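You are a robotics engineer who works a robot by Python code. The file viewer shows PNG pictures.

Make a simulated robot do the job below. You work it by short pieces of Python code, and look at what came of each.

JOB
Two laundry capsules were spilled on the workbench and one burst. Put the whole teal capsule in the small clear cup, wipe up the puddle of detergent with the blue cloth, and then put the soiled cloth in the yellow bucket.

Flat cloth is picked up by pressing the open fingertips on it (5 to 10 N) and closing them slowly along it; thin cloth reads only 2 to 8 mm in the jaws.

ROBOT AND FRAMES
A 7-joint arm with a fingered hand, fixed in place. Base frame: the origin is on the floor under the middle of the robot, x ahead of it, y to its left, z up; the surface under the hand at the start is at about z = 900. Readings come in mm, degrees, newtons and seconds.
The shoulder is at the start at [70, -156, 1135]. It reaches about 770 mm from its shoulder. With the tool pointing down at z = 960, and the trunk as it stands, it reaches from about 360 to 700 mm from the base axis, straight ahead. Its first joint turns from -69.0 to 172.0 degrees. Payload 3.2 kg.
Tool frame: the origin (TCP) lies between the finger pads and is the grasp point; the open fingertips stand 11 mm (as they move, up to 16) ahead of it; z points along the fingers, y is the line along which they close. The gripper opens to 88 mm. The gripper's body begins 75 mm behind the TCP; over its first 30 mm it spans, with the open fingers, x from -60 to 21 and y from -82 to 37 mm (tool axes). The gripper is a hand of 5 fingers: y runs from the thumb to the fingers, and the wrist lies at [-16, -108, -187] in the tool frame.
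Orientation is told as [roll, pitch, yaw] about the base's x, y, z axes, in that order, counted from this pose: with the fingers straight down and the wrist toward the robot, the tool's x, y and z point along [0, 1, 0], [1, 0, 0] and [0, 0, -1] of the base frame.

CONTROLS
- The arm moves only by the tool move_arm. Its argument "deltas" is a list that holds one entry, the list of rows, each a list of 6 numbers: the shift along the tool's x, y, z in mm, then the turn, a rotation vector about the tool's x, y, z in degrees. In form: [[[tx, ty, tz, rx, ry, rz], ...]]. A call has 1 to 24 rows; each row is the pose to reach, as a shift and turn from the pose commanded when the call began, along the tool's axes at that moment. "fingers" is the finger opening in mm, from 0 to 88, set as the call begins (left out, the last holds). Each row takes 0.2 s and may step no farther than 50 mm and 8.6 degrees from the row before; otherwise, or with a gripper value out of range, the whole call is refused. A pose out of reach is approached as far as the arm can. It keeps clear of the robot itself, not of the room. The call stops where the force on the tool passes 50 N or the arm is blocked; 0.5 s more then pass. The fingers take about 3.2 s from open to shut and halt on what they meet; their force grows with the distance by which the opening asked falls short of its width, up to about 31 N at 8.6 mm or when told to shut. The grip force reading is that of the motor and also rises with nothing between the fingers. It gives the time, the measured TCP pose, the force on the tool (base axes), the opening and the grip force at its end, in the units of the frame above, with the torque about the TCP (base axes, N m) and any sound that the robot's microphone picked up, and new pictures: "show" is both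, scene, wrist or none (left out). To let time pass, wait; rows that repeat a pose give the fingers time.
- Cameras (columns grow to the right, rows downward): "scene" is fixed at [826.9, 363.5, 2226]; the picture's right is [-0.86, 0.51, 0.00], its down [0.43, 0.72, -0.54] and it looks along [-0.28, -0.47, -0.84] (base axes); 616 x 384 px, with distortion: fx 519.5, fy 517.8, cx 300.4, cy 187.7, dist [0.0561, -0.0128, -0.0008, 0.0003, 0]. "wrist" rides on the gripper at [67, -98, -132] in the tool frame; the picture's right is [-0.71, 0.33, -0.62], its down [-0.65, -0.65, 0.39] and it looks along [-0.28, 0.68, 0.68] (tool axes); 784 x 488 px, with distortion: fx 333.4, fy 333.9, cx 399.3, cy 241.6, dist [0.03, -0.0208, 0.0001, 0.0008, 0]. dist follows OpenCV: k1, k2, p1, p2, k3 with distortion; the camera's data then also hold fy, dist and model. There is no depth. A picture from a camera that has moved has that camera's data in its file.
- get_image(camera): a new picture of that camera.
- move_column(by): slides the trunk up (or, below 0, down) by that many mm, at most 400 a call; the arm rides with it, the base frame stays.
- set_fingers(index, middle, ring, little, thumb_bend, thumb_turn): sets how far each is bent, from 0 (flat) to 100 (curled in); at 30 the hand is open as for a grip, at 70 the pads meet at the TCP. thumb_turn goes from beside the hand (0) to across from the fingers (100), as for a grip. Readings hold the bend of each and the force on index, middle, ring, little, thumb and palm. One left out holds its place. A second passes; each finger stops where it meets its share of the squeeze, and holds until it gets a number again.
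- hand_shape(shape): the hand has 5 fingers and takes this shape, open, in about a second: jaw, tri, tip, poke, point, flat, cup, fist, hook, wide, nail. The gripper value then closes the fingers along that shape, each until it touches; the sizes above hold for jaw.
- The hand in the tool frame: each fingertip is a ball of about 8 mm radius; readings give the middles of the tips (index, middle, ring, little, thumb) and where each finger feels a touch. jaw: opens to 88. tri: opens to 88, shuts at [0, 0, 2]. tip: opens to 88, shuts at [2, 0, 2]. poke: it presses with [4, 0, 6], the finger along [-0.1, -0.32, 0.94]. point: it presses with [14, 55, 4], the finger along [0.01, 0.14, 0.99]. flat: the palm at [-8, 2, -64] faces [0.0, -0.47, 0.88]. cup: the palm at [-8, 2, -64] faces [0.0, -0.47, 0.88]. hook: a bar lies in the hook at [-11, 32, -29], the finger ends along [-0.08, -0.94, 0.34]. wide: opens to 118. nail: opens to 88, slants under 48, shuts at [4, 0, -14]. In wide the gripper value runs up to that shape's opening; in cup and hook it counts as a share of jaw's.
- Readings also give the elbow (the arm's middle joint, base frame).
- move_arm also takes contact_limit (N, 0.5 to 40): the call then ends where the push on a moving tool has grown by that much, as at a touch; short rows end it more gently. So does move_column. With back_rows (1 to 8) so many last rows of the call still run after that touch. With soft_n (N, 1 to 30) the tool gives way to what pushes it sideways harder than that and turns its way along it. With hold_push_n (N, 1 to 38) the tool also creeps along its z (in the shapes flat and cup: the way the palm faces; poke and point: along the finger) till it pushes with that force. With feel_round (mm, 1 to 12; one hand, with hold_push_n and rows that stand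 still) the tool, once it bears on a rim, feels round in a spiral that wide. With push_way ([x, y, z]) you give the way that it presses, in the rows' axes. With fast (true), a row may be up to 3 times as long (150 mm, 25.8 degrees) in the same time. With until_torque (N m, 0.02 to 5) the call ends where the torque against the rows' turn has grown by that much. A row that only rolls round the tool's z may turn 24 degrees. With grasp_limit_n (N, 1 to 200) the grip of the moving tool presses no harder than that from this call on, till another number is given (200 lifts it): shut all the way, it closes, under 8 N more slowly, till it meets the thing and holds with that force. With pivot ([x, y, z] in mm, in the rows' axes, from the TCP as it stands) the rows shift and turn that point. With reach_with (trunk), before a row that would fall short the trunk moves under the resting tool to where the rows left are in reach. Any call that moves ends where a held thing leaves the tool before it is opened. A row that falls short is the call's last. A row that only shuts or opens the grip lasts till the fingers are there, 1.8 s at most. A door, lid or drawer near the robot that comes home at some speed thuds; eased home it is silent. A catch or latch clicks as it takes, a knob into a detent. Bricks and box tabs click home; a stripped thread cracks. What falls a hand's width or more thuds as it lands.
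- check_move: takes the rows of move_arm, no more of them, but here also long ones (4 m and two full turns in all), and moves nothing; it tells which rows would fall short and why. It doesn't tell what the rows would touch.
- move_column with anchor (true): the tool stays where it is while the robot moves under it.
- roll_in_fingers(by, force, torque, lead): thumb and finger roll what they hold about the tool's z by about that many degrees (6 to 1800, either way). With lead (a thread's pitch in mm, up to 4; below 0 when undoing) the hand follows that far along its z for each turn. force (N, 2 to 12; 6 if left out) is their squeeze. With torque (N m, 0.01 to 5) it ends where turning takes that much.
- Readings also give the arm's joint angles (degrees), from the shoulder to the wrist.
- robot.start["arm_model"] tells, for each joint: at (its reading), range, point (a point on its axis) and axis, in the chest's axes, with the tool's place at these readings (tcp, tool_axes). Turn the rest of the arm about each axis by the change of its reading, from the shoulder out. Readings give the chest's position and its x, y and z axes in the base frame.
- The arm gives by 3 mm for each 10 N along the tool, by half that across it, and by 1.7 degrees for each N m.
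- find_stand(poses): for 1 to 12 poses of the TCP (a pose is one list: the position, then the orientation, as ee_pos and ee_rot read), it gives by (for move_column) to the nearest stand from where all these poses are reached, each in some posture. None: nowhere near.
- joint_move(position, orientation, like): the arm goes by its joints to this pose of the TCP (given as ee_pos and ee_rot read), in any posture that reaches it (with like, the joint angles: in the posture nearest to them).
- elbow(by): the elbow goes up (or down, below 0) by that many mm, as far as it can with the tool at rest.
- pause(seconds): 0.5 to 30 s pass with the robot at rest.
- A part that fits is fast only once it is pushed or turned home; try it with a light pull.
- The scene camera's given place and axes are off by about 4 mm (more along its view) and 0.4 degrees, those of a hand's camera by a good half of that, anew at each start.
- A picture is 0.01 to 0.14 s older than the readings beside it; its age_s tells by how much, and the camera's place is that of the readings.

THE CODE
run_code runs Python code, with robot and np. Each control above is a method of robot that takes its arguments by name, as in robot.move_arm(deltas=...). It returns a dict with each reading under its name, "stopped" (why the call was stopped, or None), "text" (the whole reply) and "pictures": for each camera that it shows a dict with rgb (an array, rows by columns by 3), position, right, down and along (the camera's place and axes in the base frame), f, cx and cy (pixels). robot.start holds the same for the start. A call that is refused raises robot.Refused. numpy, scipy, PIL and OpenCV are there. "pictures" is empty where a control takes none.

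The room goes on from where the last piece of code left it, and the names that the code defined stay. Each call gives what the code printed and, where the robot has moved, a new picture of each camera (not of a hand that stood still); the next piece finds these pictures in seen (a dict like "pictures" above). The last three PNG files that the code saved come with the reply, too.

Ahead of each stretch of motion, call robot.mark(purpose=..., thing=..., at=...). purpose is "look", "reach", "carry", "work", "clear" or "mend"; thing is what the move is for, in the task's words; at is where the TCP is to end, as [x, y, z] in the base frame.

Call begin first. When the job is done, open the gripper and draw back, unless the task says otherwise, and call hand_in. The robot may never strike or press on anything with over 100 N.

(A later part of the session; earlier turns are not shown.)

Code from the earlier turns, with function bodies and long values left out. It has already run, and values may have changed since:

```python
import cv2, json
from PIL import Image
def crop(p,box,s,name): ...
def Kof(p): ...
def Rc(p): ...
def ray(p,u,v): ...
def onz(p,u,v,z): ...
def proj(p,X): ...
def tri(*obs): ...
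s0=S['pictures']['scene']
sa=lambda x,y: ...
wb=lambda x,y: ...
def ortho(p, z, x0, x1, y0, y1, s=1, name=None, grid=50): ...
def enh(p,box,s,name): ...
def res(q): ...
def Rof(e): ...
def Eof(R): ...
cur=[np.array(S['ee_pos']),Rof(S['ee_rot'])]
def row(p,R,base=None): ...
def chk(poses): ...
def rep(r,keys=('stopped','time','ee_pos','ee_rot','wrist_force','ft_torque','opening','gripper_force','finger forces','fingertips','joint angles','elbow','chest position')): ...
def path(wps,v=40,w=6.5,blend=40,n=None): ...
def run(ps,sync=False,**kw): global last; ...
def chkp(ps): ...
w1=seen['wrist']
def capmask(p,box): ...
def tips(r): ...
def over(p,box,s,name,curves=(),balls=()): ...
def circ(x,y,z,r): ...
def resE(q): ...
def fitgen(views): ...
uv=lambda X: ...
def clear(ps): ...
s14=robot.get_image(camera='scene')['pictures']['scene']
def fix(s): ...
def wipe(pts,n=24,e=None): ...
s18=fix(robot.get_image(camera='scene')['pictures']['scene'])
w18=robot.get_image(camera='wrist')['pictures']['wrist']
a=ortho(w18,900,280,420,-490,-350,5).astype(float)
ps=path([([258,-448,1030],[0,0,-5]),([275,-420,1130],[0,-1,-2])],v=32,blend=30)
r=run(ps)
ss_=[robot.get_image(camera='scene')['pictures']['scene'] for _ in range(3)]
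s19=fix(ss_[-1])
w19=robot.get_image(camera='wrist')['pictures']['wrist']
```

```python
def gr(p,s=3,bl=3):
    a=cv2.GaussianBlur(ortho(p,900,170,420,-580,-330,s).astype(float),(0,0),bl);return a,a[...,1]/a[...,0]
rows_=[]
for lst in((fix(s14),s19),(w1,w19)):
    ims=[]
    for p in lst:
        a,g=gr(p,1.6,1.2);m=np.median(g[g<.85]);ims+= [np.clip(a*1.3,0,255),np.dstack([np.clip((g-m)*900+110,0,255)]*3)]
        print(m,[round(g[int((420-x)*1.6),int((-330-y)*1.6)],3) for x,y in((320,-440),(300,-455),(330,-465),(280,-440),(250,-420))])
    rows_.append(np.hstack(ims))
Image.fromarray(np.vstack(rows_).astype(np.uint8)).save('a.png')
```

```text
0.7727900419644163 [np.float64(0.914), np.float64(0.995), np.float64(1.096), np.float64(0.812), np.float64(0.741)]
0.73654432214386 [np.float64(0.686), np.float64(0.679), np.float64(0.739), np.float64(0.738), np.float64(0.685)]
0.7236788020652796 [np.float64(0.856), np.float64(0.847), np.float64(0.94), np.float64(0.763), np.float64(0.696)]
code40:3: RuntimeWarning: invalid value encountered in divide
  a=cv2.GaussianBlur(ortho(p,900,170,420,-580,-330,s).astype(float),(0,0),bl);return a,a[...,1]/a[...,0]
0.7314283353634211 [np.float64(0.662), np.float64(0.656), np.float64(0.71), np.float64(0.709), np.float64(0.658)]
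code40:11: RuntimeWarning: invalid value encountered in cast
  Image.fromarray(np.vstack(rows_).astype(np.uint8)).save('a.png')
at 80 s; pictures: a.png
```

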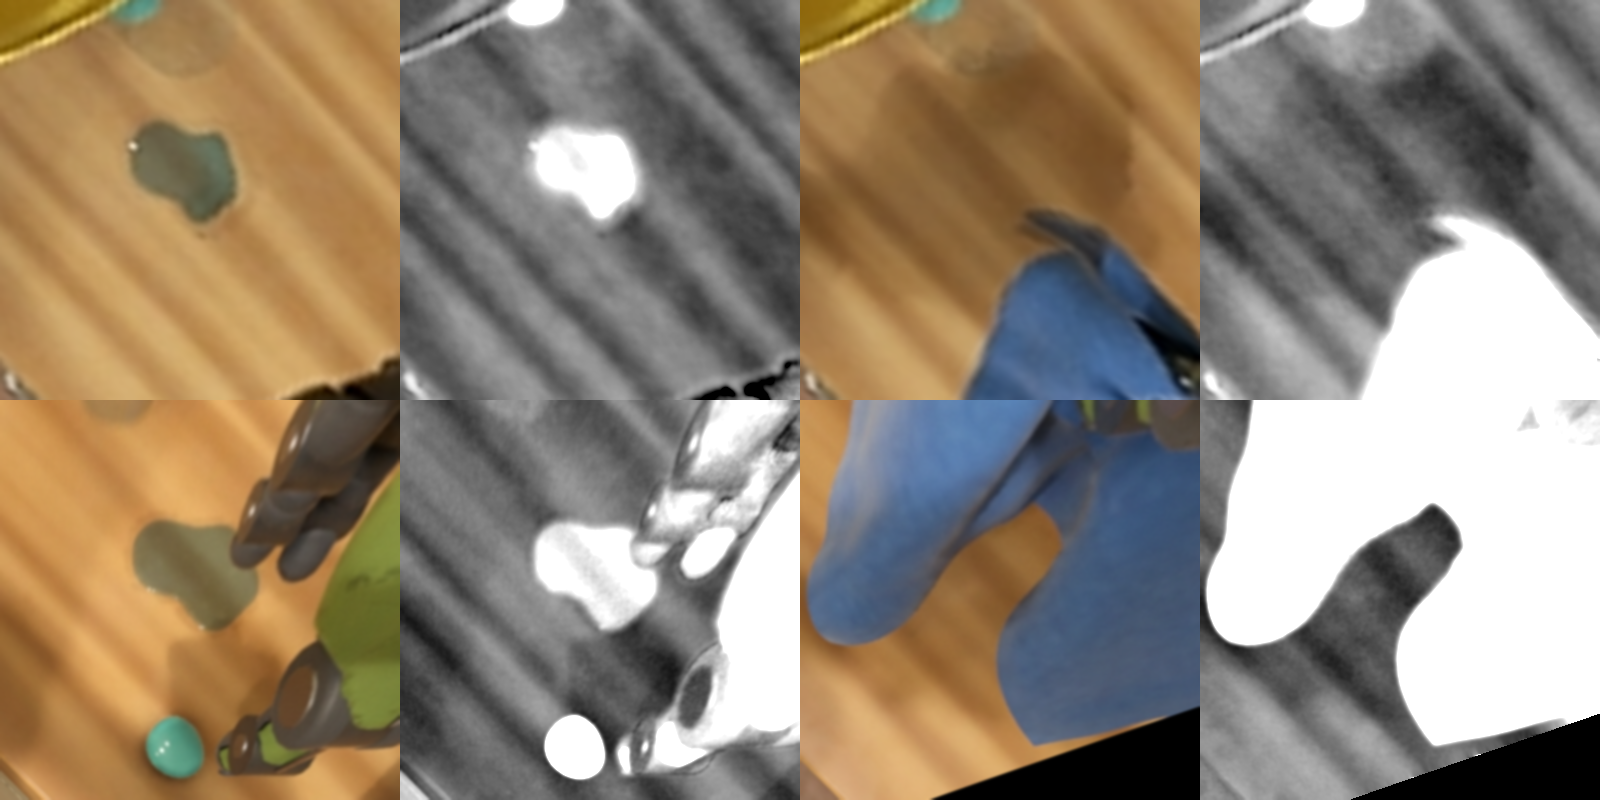

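```python
yaw=30;c=np.array([597,-146,0])+Rof([0,0,yaw])@np.array([25,12,0]);print(c)
ps=path([([380,-320,1338],[0,-6,15]),([c[0]-14,c[1]-8,1332],[0,-12,yaw]),([c[0]-10,c[1]-6,1295],[0,-9,yaw])],v=38,blend=50)
clear(ps);t=chkp(ps+[(np.r_[c[:2],1200],Rof([0,-3,yaw])),(np.r_[c[:2],1090],Rof([0,0,yaw]))]);print(t)
if 'would fall short' not in t:
    r=run(ps);rep(r)
    s20=fix(robot.get_image(camera='scene')['pictures']['scene']);crop(s20,(170,100,430,340),4,'a.png')
    w20=robot.get_image(camera='wrist')['pictures']['wrist']
```

```text
[ 594.9 -118.3    0. ]
lid [114, 125, 145, 167, 193, 222, 251, 275, 294, 313, 335, 359, 385, 411, 432, 440, 440]
bucket [220, 208, 195, 187, 186, 192, 201, 202, 196, 188, 187, 192, 203, 209, 211, 193, 181]
shelf [244, 236, 226, 220, 217, 218, 220, 222, 224, 224, 224, 224, 224, 224, 222, 220, 219]
would fall short: row 18 (row 18: the arm would meet the robot's body; short by 58.0 mm and 4.0 degrees; another posture of the arm reaches the last pose; with reach_with the robot looks for a place from which the rows are in reach)
fingertips at the last pose, as now bent (base frame): [[606.0, -105.0, 1083.0], [602.0, -127.0, 1081.0], [644.0, -124.0, 1084.0], [641.0, -145.0, 1099.0], [585.0, -118.0, 1087.0]]
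at 82 s; pictures: scene, wrist
```

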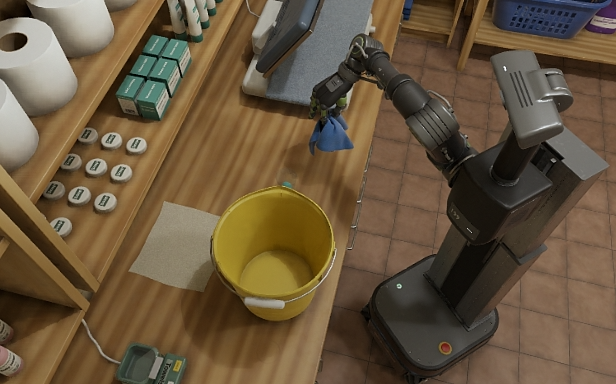

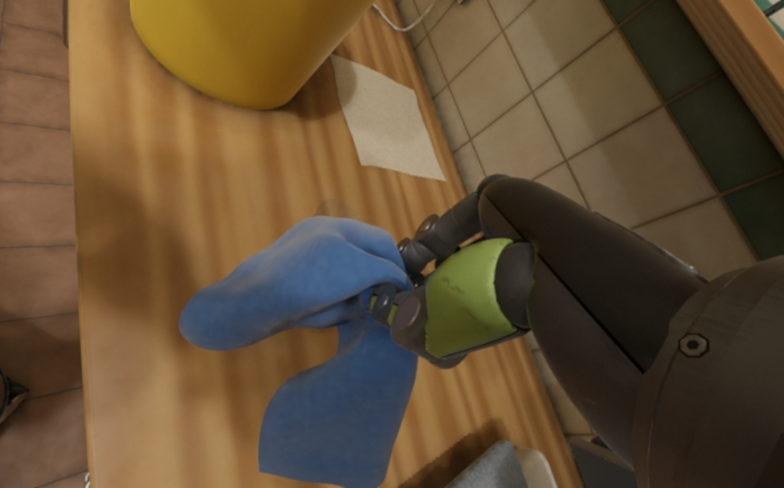

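```python
def bpath(yaw,pit,roll,zt=1328,v=38):
    c=np.array([597,-146,0])+Rof([0,0,yaw])@np.array([22,12,0])
    a=[([380,-325,zt+6],[roll/2,pit/2,yaw*.55]),([c[0]-14,c[1]-8,zt],[roll,pit,yaw]),([c[0]-8,c[1]-5,1290],[roll,pit*.8,yaw])]
    b=[([c[0],c[1],1220],[roll,pit*.2,yaw]),([c[0],c[1],1090],[roll,0,yaw])]
    return a,b
for yaw,pit,roll in((30,-12,0),(38,-12,0),(45,-14,0),(30,-10,8),(20,-8,8),(10,-8,12)):
    a,b=bpath(yaw,pit,roll)
    ps=path(a+b,blend=50,n=24)
    print(yaw,pit,roll,chkp(ps).split('\n')[0][:200])
```

```text
30 -12 0 every row is in reach
38 -12 0 every row is in reach
45 -14 0 every row is in reach
30 -10 8 every row is in reach
20 -8 8 would fall short: row 20 (row 20: the arm would meet the robot's body; short by 33.0 mm and 1.0 degrees; another posture of the arm reaches the last pose; with reach_with the robot looks for a place f
10 -8 12 would fall short: row 19 (row 19: the arm would meet the robot's body; short by 34.0 mm and 2.0 degrees; another posture of the arm reaches the last pose; with reach_with the robot looks for a place f
at 82 s; pictures: scene, wrist
```

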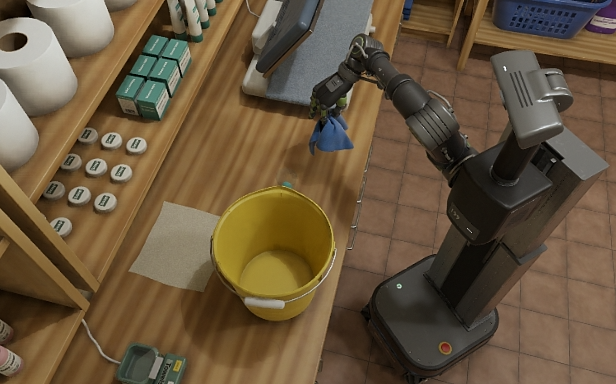

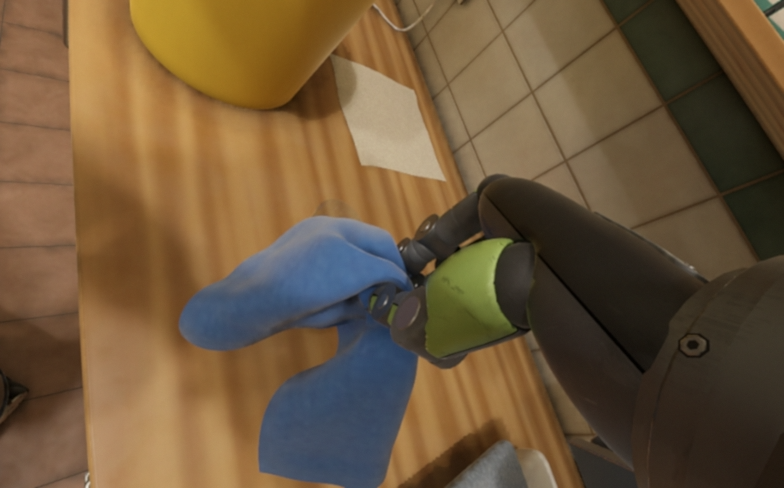

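```python
a,b=bpath(42,-13,0)
ps=path(a,v=38,blend=50)
clear(ps);t=chkp(ps);print(t)
if 'would fall short' not in t:
    r=run(ps);rep(r)
    s20=fix(robot.get_image(camera='scene')['pictures']['scene']);crop(s20,(170,100,430,340),4,'a.png')
    w20=robot.get_image(camera='wrist')['pictures']['wrist']
```

```text
lid [113, 121, 139, 160, 185, 213, 237, 259, 278, 298, 321, 345, 372, 400, 422, 429, 429]
bucket [220, 208, 194, 186, 185, 190, 198, 199, 192, 184, 183, 189, 199, 205, 206, 189, 177]
shelf [244, 236, 226, 219, 217, 217, 219, 222, 223, 224, 225, 226, 227, 225, 222, 218, 215]
every row is in reach
fingertips at the last pose, as now bent (base frame): [[592.0, -111.0, 1286.0], [593.0, -133.0, 1282.0], [633.0, -122.0, 1291.0], [632.0, -145.0, 1304.0], [574.0, -128.0, 1286.0]]
time: 85.4
ee_pos: [586.7, -127.0, 1285.5]
ee_rot: [0.1, -10.1, 41.5]
wrist_force: [0.8, -1.0, -0.5]
ft_torque: [-0.02, -0.04, -0.07]
opening: 13.3
gripper_force: 30.8
shape: jaw
bend: [62.0, 70.0, 38.0, 55.0, 64.0, 95.0]
finger forces: [0.0, 0.0, 0.0, 0.0, 0.0, 0.0]
fingertips: [[8.3, 19.2, 1.4], [-8.7, 2.4, 4.3], [-26.7, 40.0, 1.9], [-43.1, 26.9, -13.1], [8.8, -5.5, -1.9]]
joint angles: [136.9, -14.3, -65.7, 44.5, -85.8, 94.0, 120.9]
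elbow: [246.5, -118.8, 1307.9]
joints allow a turn about the tool's z of: [0.0, -10.0]
trunk travel left (down, up): [-759.0, 81.0]
chest position: [0.6, -0.2, 1134.5]
chest axes: [[1.0, 0.0, -0.001], [0.0, 1.0, 0.0008], [0.001, -0.0008, 1.0]]
at 86 s; pictures: scene, wrist, a.png
```

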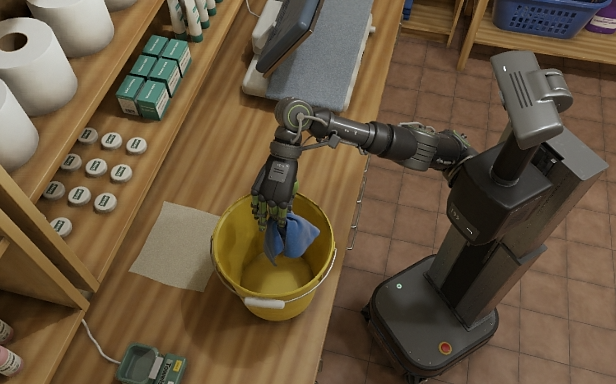

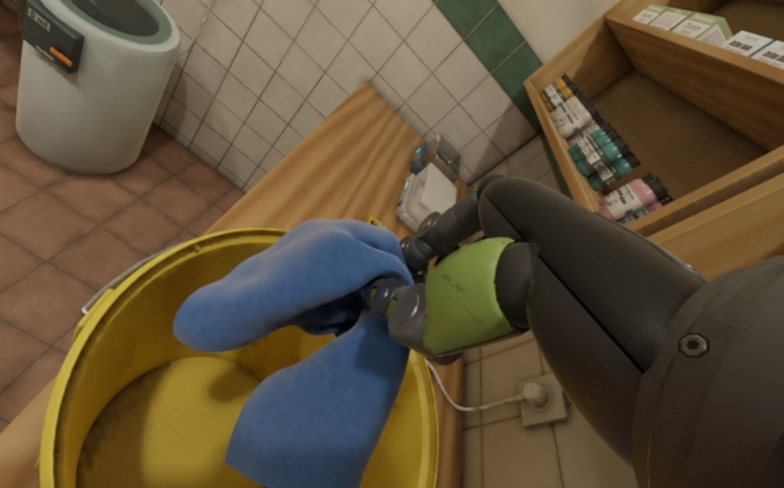

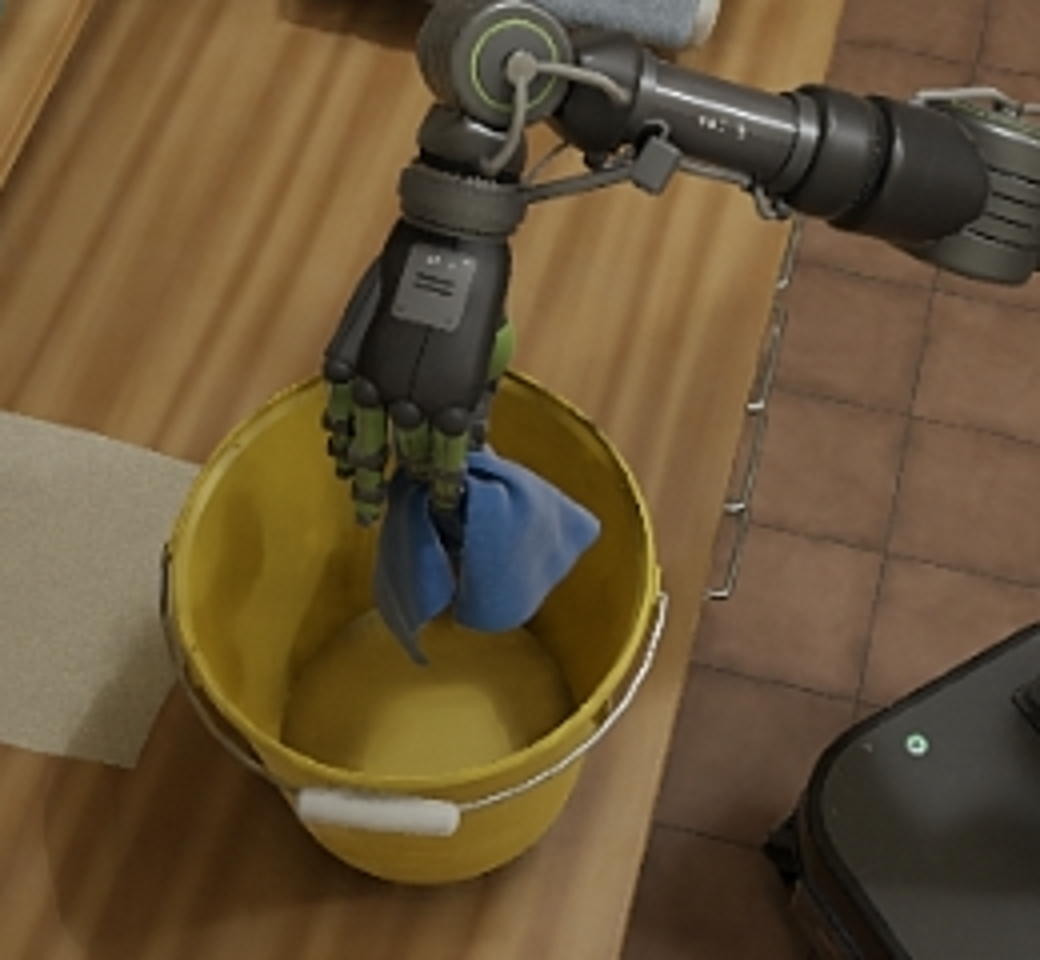

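```python
ims=[]
for p in (fix(s14),s20):
    a_,g=gr(p,1.8,1.2);m=np.nanmedian(g[g<.85]);ims.append(np.hstack([np.clip(a_*1.3,0,255),np.dstack([np.clip((g-m)*900+110,0,255)]*3)]))
Image.fromarray(np.vstack(ims).astype(np.uint8)).save('a.png')
over(w20,(0,180,520,488),2,'b.png',[circ(597,-144,1158,139),circ(598,-146,904,102)])
ps=path([([594,-118,1225],[0,-3,42]),([594,-118,1085],[0,0,42])],v=30,blend=30)
clear(ps);print(chkp(ps))
```

```text
lid [432, 437, 444, 444, 441, 438, 437, 438, 438]
bucket [167, 147, 118, 94, 75, 61, 56, 47, 39]
shelf [214, 213, 206, 199, 194, 192, 192, 193, 194]
every row is in reach
fingertips at the last pose, as now bent (base frame): [[604.0, -101.0, 1079.0], [602.0, -125.0, 1076.0], [643.0, -113.0, 1079.0], [644.0, -135.0, 1094.0], [584.0, -117.0, 1083.0]]
at 87 s; pictures: scene, wrist, a.png, b.png
```

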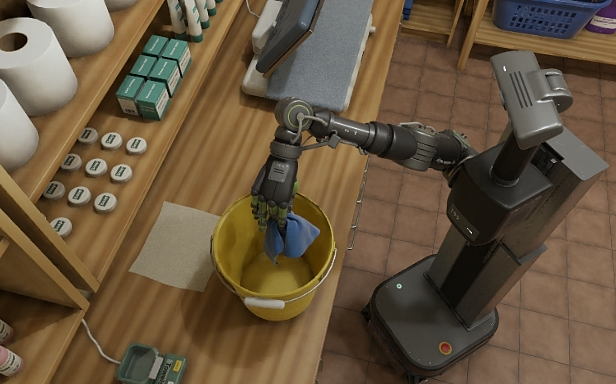

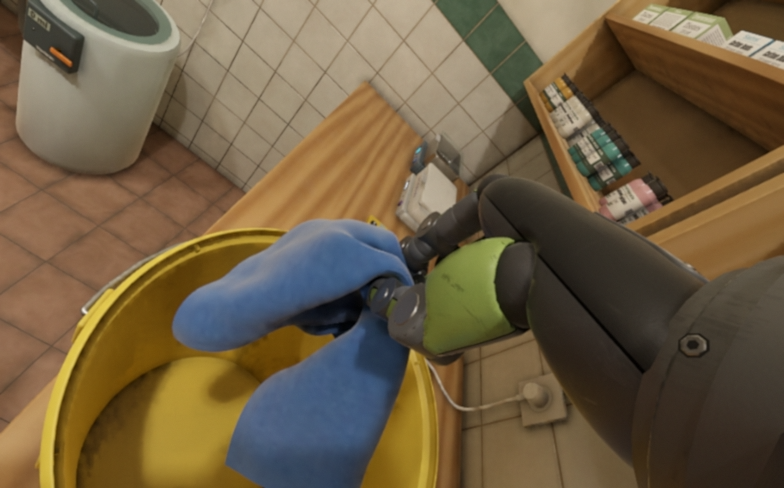

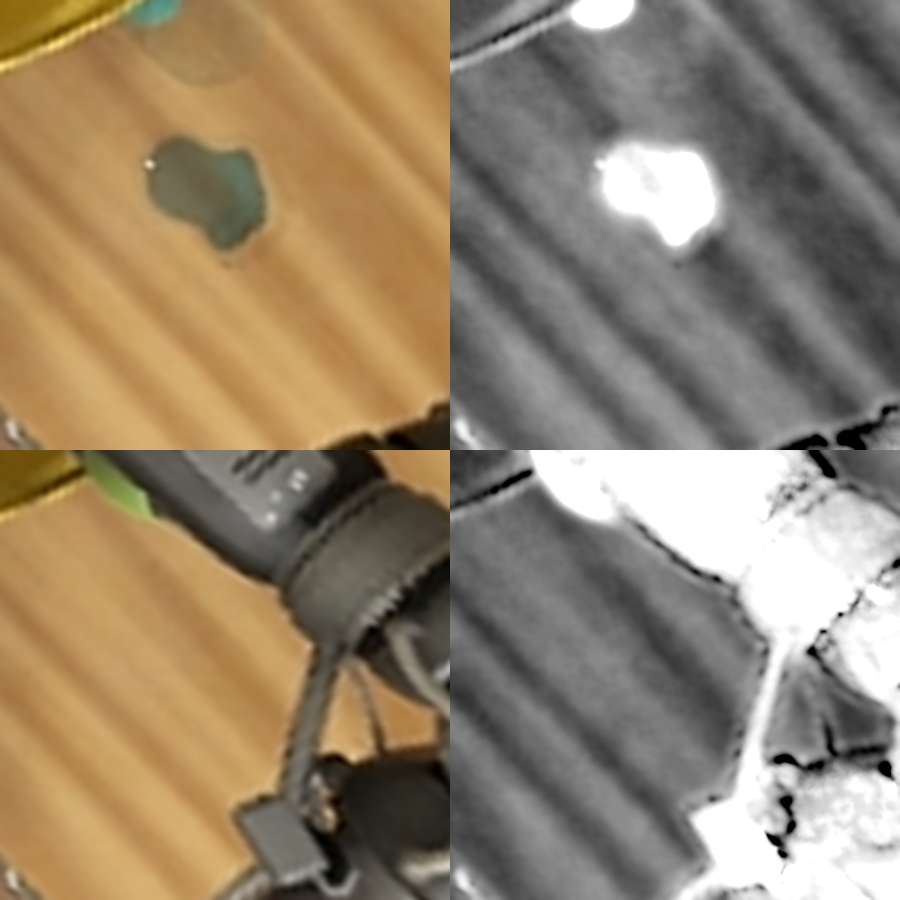

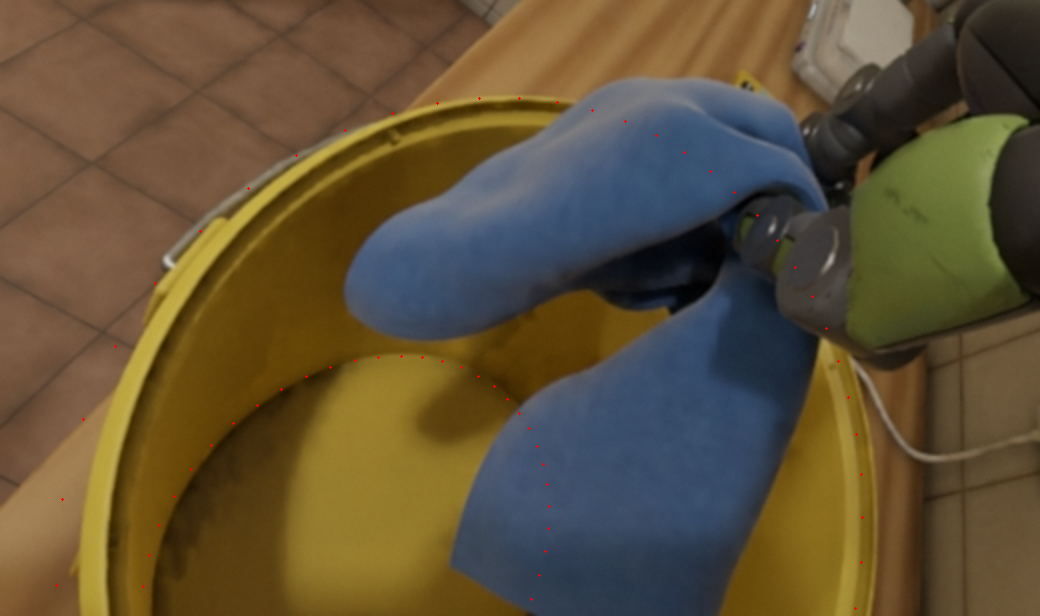

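```python
ps=path([([597,-120,1225],[0,-3,42]),([598,-122,1085],[0,0,42])],v=30,blend=30)
r=run(ps,show='both');rep(r)
crop(r['pictures']['scene'],(190,130,380,330),4,'a.png')
if not r['stopped'] and np.linalg.norm(np.array(r['ee_pos'])-[598,-122,1085])<12:
    robot.mark(purpose='clear',thing='soiled blue cloth',at=[598,-122,1085])
    r=run([(cur[0],cur[1])]*2,fingers=75);rep(r)
    crop(robot.get_image(camera='scene')['pictures']['scene'],(190,130,380,330),4,'b.png')
```

```text
time: 90.4
ee_pos: [600.3, -125.1, 1080.9]
ee_rot: [0.1, 0.4, 42.0]
wrist_force: [0.4, 0.1, 1.0]
ft_torque: [0.01, -0.09, -0.04]
opening: 13.2
gripper_force: 31.0
shape: jaw
bend: [62.0, 70.0, 38.0, 55.0, 64.0, 95.0]
finger forces: [0.1, 0.0, 0.0, 0.0, 0.1, 0.0]
fingertips: [[7.7, 18.2, 1.1], [-8.8, 2.2, 3.9], [-26.7, 40.0, 1.9], [-43.1, 26.9, -13.1], [8.8, -5.5, -1.9]]
joint angles: [143.1, -7.0, -18.9, 70.6, -127.1, 59.8, 108.2]
elbow: [238.3, -135.1, 1321.4]
joints allow a turn about the tool's z of: [20.0, -30.0]
trunk travel left (down, up): [-759.0, 81.0]
chest position: [0.7, -0.4, 1134.6]
chest axes: [[1.0, 0.0, -0.0011], [0.0, 1.0, 0.0009], [0.0011, -0.0009, 1.0]]
time: 91.9
ee_pos: [599.4, -126.1, 1081.4]
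ee_rot: [0.1, 0.3, 41.7]
wrist_force: [0.4, -0.1, 0.3]
mean force: [0.18, -0.04, 0.03]
ft_torque: [0.02, 0.02, 0.04]
opening: 76.3
gripper_force: 0.1
shape: jaw
bend: [37.0, 36.0, 35.0, 36.0, 38.0, 98.0]
finger forces: [0.0, 0.1, 0.0, 0.0, 0.0, 0.1]
fingertips: [[9.6, 45.4, 0.3], [-10.7, 44.7, 2.8], [-26.5, 44.8, 0.8], [-44.9, 43.5, -18.5], [-0.4, -45.9, 1.5]]
joint angles: [143.4, -7.1, -18.9, 71.1, -127.0, 59.6, 108.3]
elbow: [238.5, -134.1, 1314.9]
joints allow a turn about the tool's z of: [20.0, -30.0]
trunk travel left (down, up): [-759.0, 81.0]
chest position: [0.6, -0.3, 1134.6]
chest axes: [[1.0, 0.0, -0.001], [0.0, 1.0, 0.0009], [0.001, -0.0009, 1.0]]
at 92 s; pictures: scene, wrist, a.png, b.png
```

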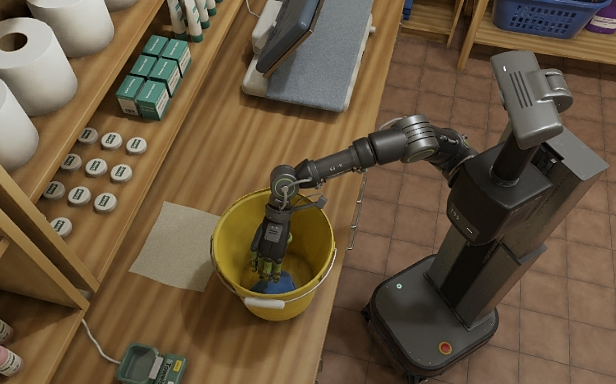

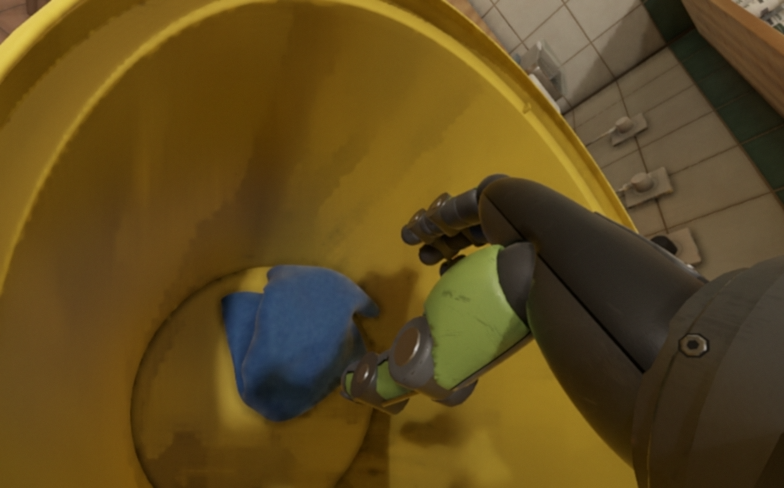

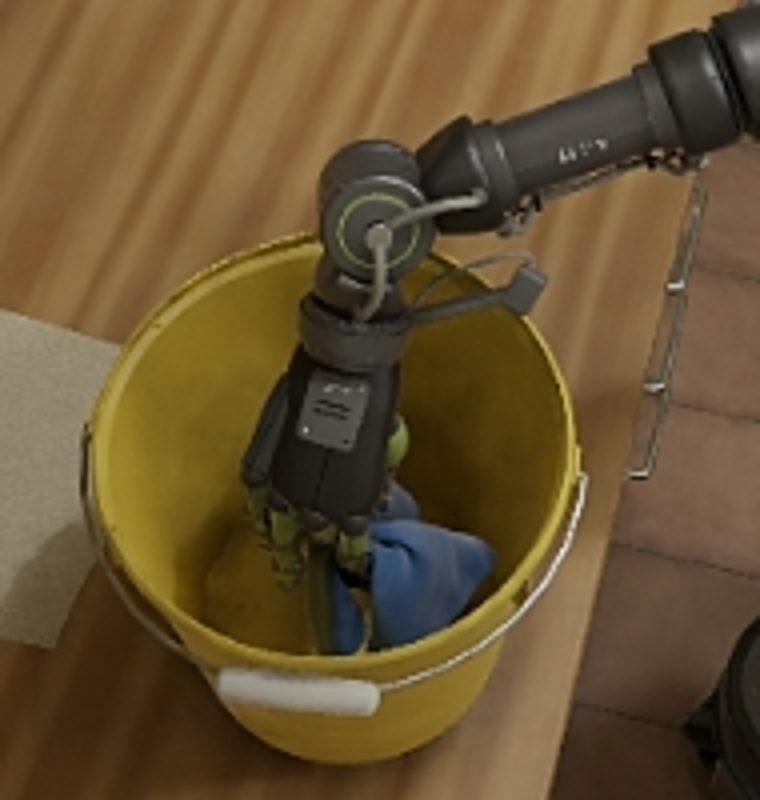

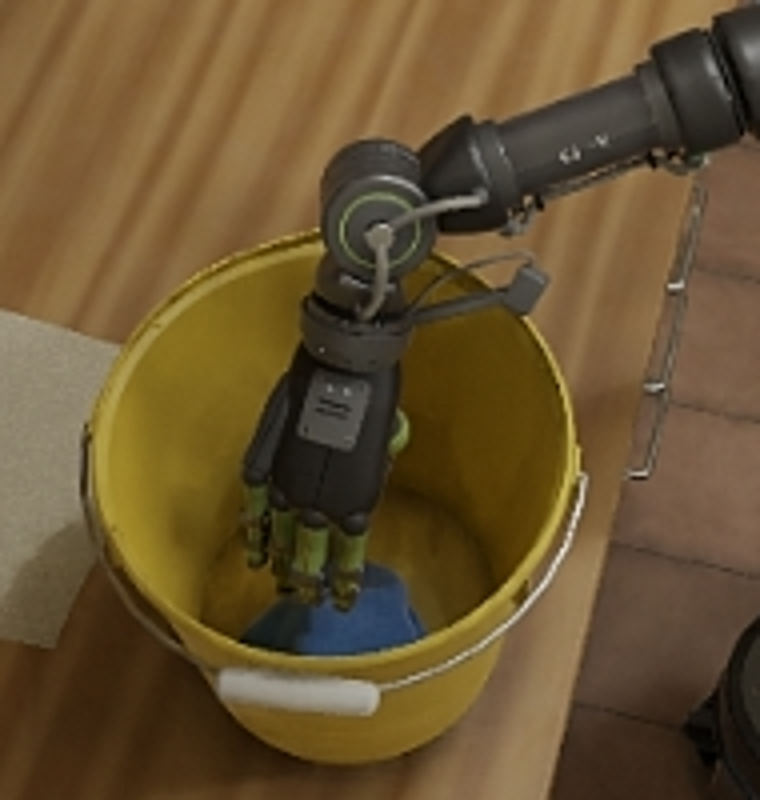

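```python
robot.mark(purpose='clear',thing='yellow bucket',at=[370,-350,1290])
ps=path([([585,-140,1255],[0,-4,42]),([370,-350,1290],[0,0,5])],v=38,blend=45)
clear(ps);t=chkp(ps);print(t)
if 'would fall short' not in t:
    r=run(ps,fingers=88);rep(r)
    s21=robot.get_image(camera='scene')['pictures']['scene'];w21=robot.get_image(camera='wrist')['pictures']['wrist']
    crop(s21,(110,70,410,340),3,'a.png');crop(s0,(110,70,410,340),3,'b.png');ortho(w21,900,200,520,-600,-300,3,'c.png');
```

```text
lid [435, 432, 428, 428, 427, 416, 391, 362, 335, 310, 288, 270, 255, 243, 234]
bucket [50, 61, 75, 98, 125, 149, 144, 134, 123, 121, 127, 142, 163, 180, 189]
shelf [187, 186, 186, 189, 198, 204, 205, 206, 206, 204, 203, 202, 200, 199, 199]
every row is in reach
fingertips at the last pose, as now bent (base frame): [[415.0, -338.0, 1287.0], [417.0, -357.0, 1284.0], [418.0, -374.0, 1286.0], [418.0, -392.0, 1305.0], [325.0, -355.0, 1286.0]]
time: 96.0
ee_pos: [371.2, -349.9, 1288.3]
ee_rot: [0.1, 0.3, 4.8]
wrist_force: [-0.1, -0.1, -0.4]
ft_torque: [0.03, -0.01, 0.0]
opening: 88.2
gripper_force: 0.1
shape: jaw
bend: [30.0, 30.0, 31.0, 32.0, 30.0, 98.0]
finger forces: [0.0, 0.0, 0.1, 0.0, 0.0, 0.1]
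fingertips: [[8.3, 49.7, -0.9], [-10.9, 52.1, 5.0], [-27.0, 50.8, -1.7], [-44.7, 45.8, -18.8], [-0.8, -52.6, 2.7]]
joint angles: [162.7, -15.8, -74.9, 83.5, -123.4, 93.0, 113.0]
elbow: [149.4, -112.0, 1364.0]
joints allow a turn about the tool's z of: [10.0, -50.0]
trunk travel left (down, up): [-759.0, 81.0]
chest position: [1.3, -2.3, 1134.4]
chest axes: [[1.0, 0.0, -0.0002], [0.0, 1.0, 0.0012], [0.0002, -0.0012, 1.0]]
at 96 s; pictures: scene, wrist, a.png, b.png, c.png
```

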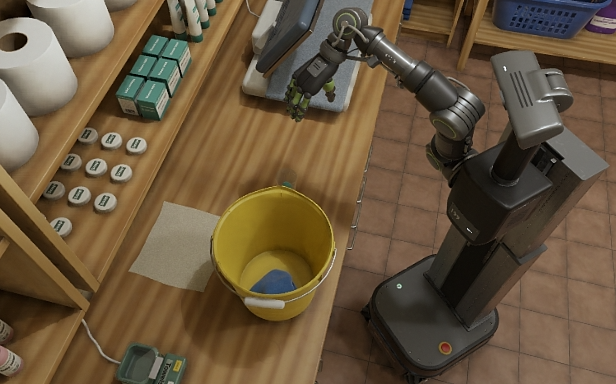

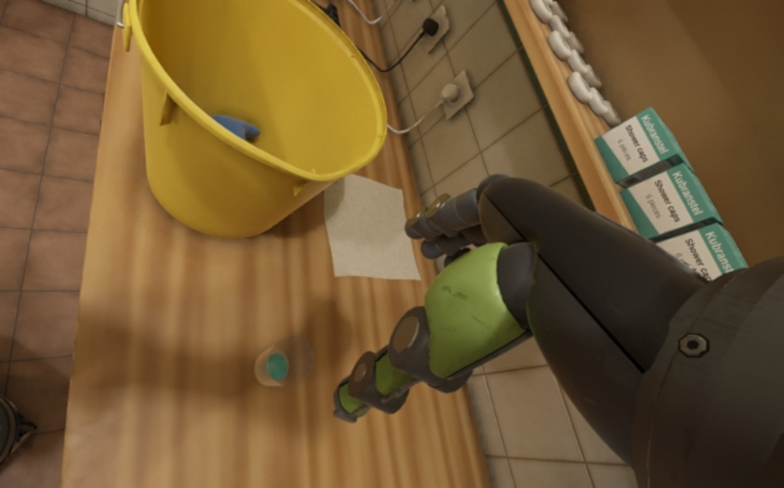

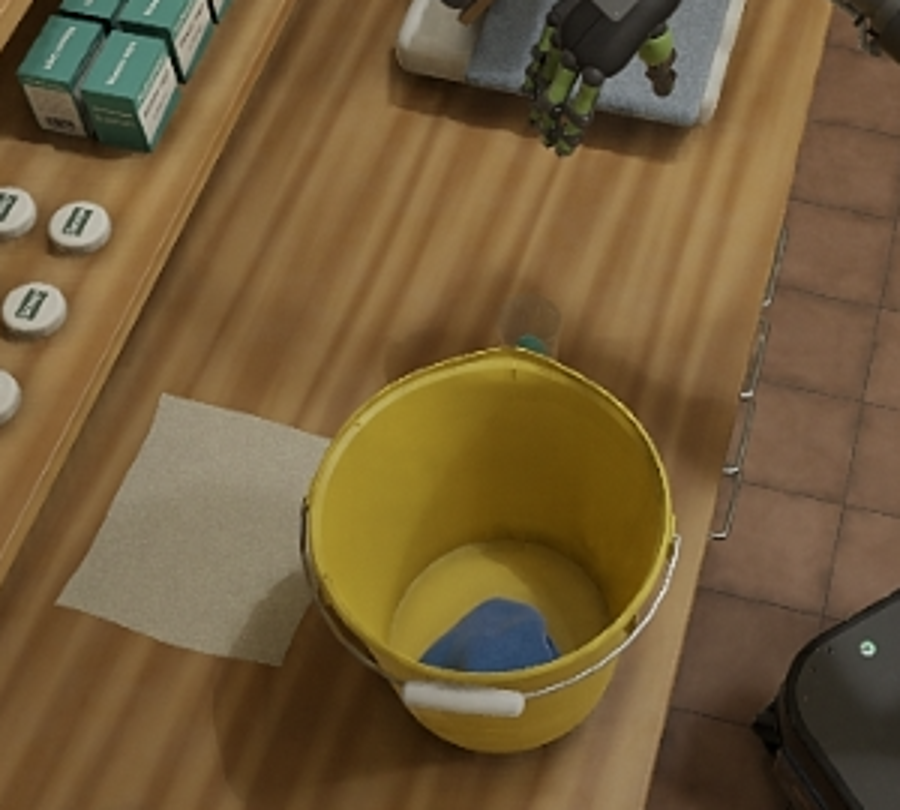

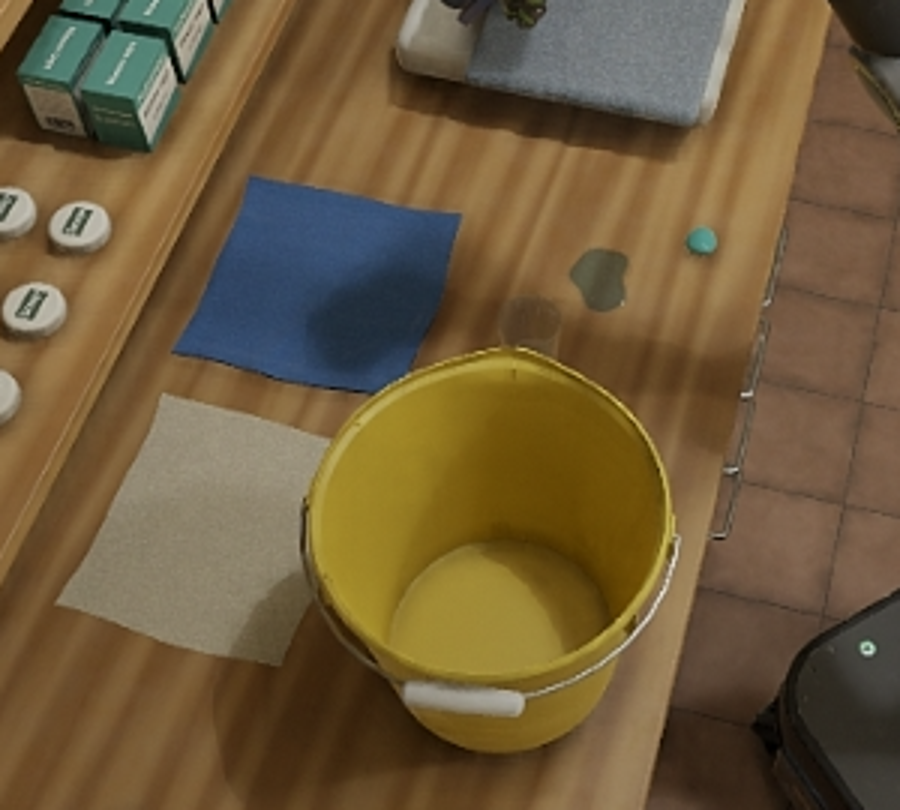

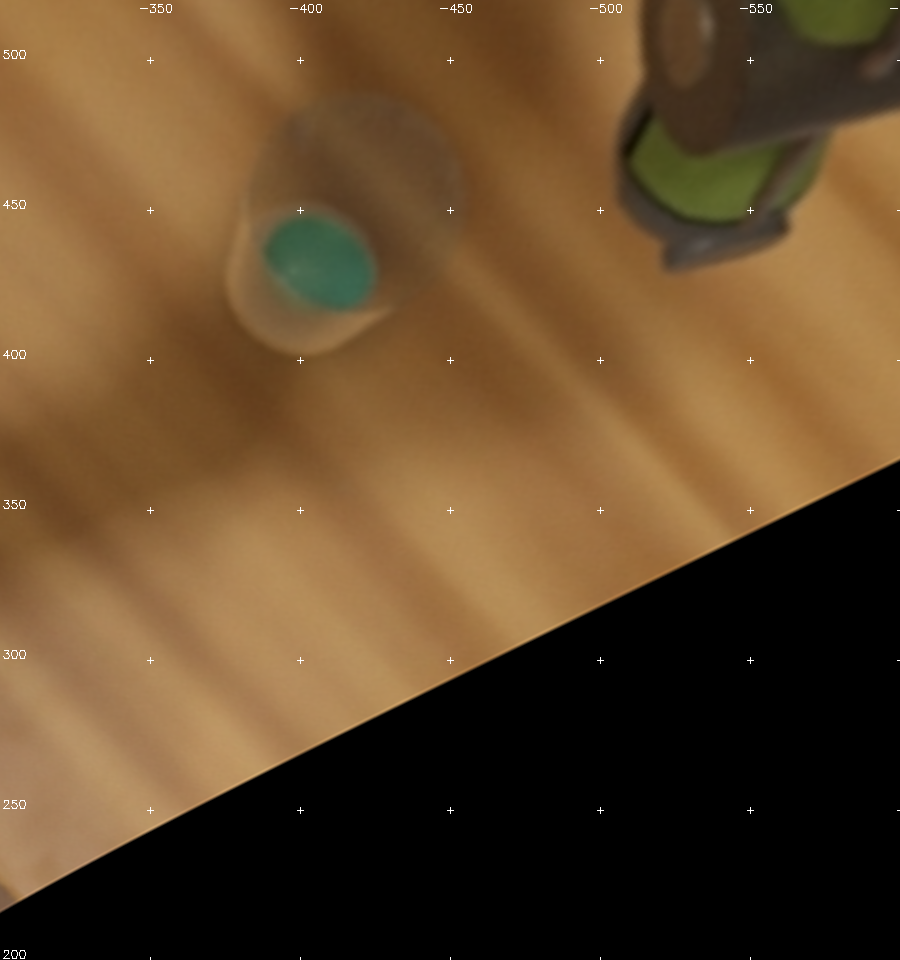

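Request:
hand_in()

```text
Handed in.
```

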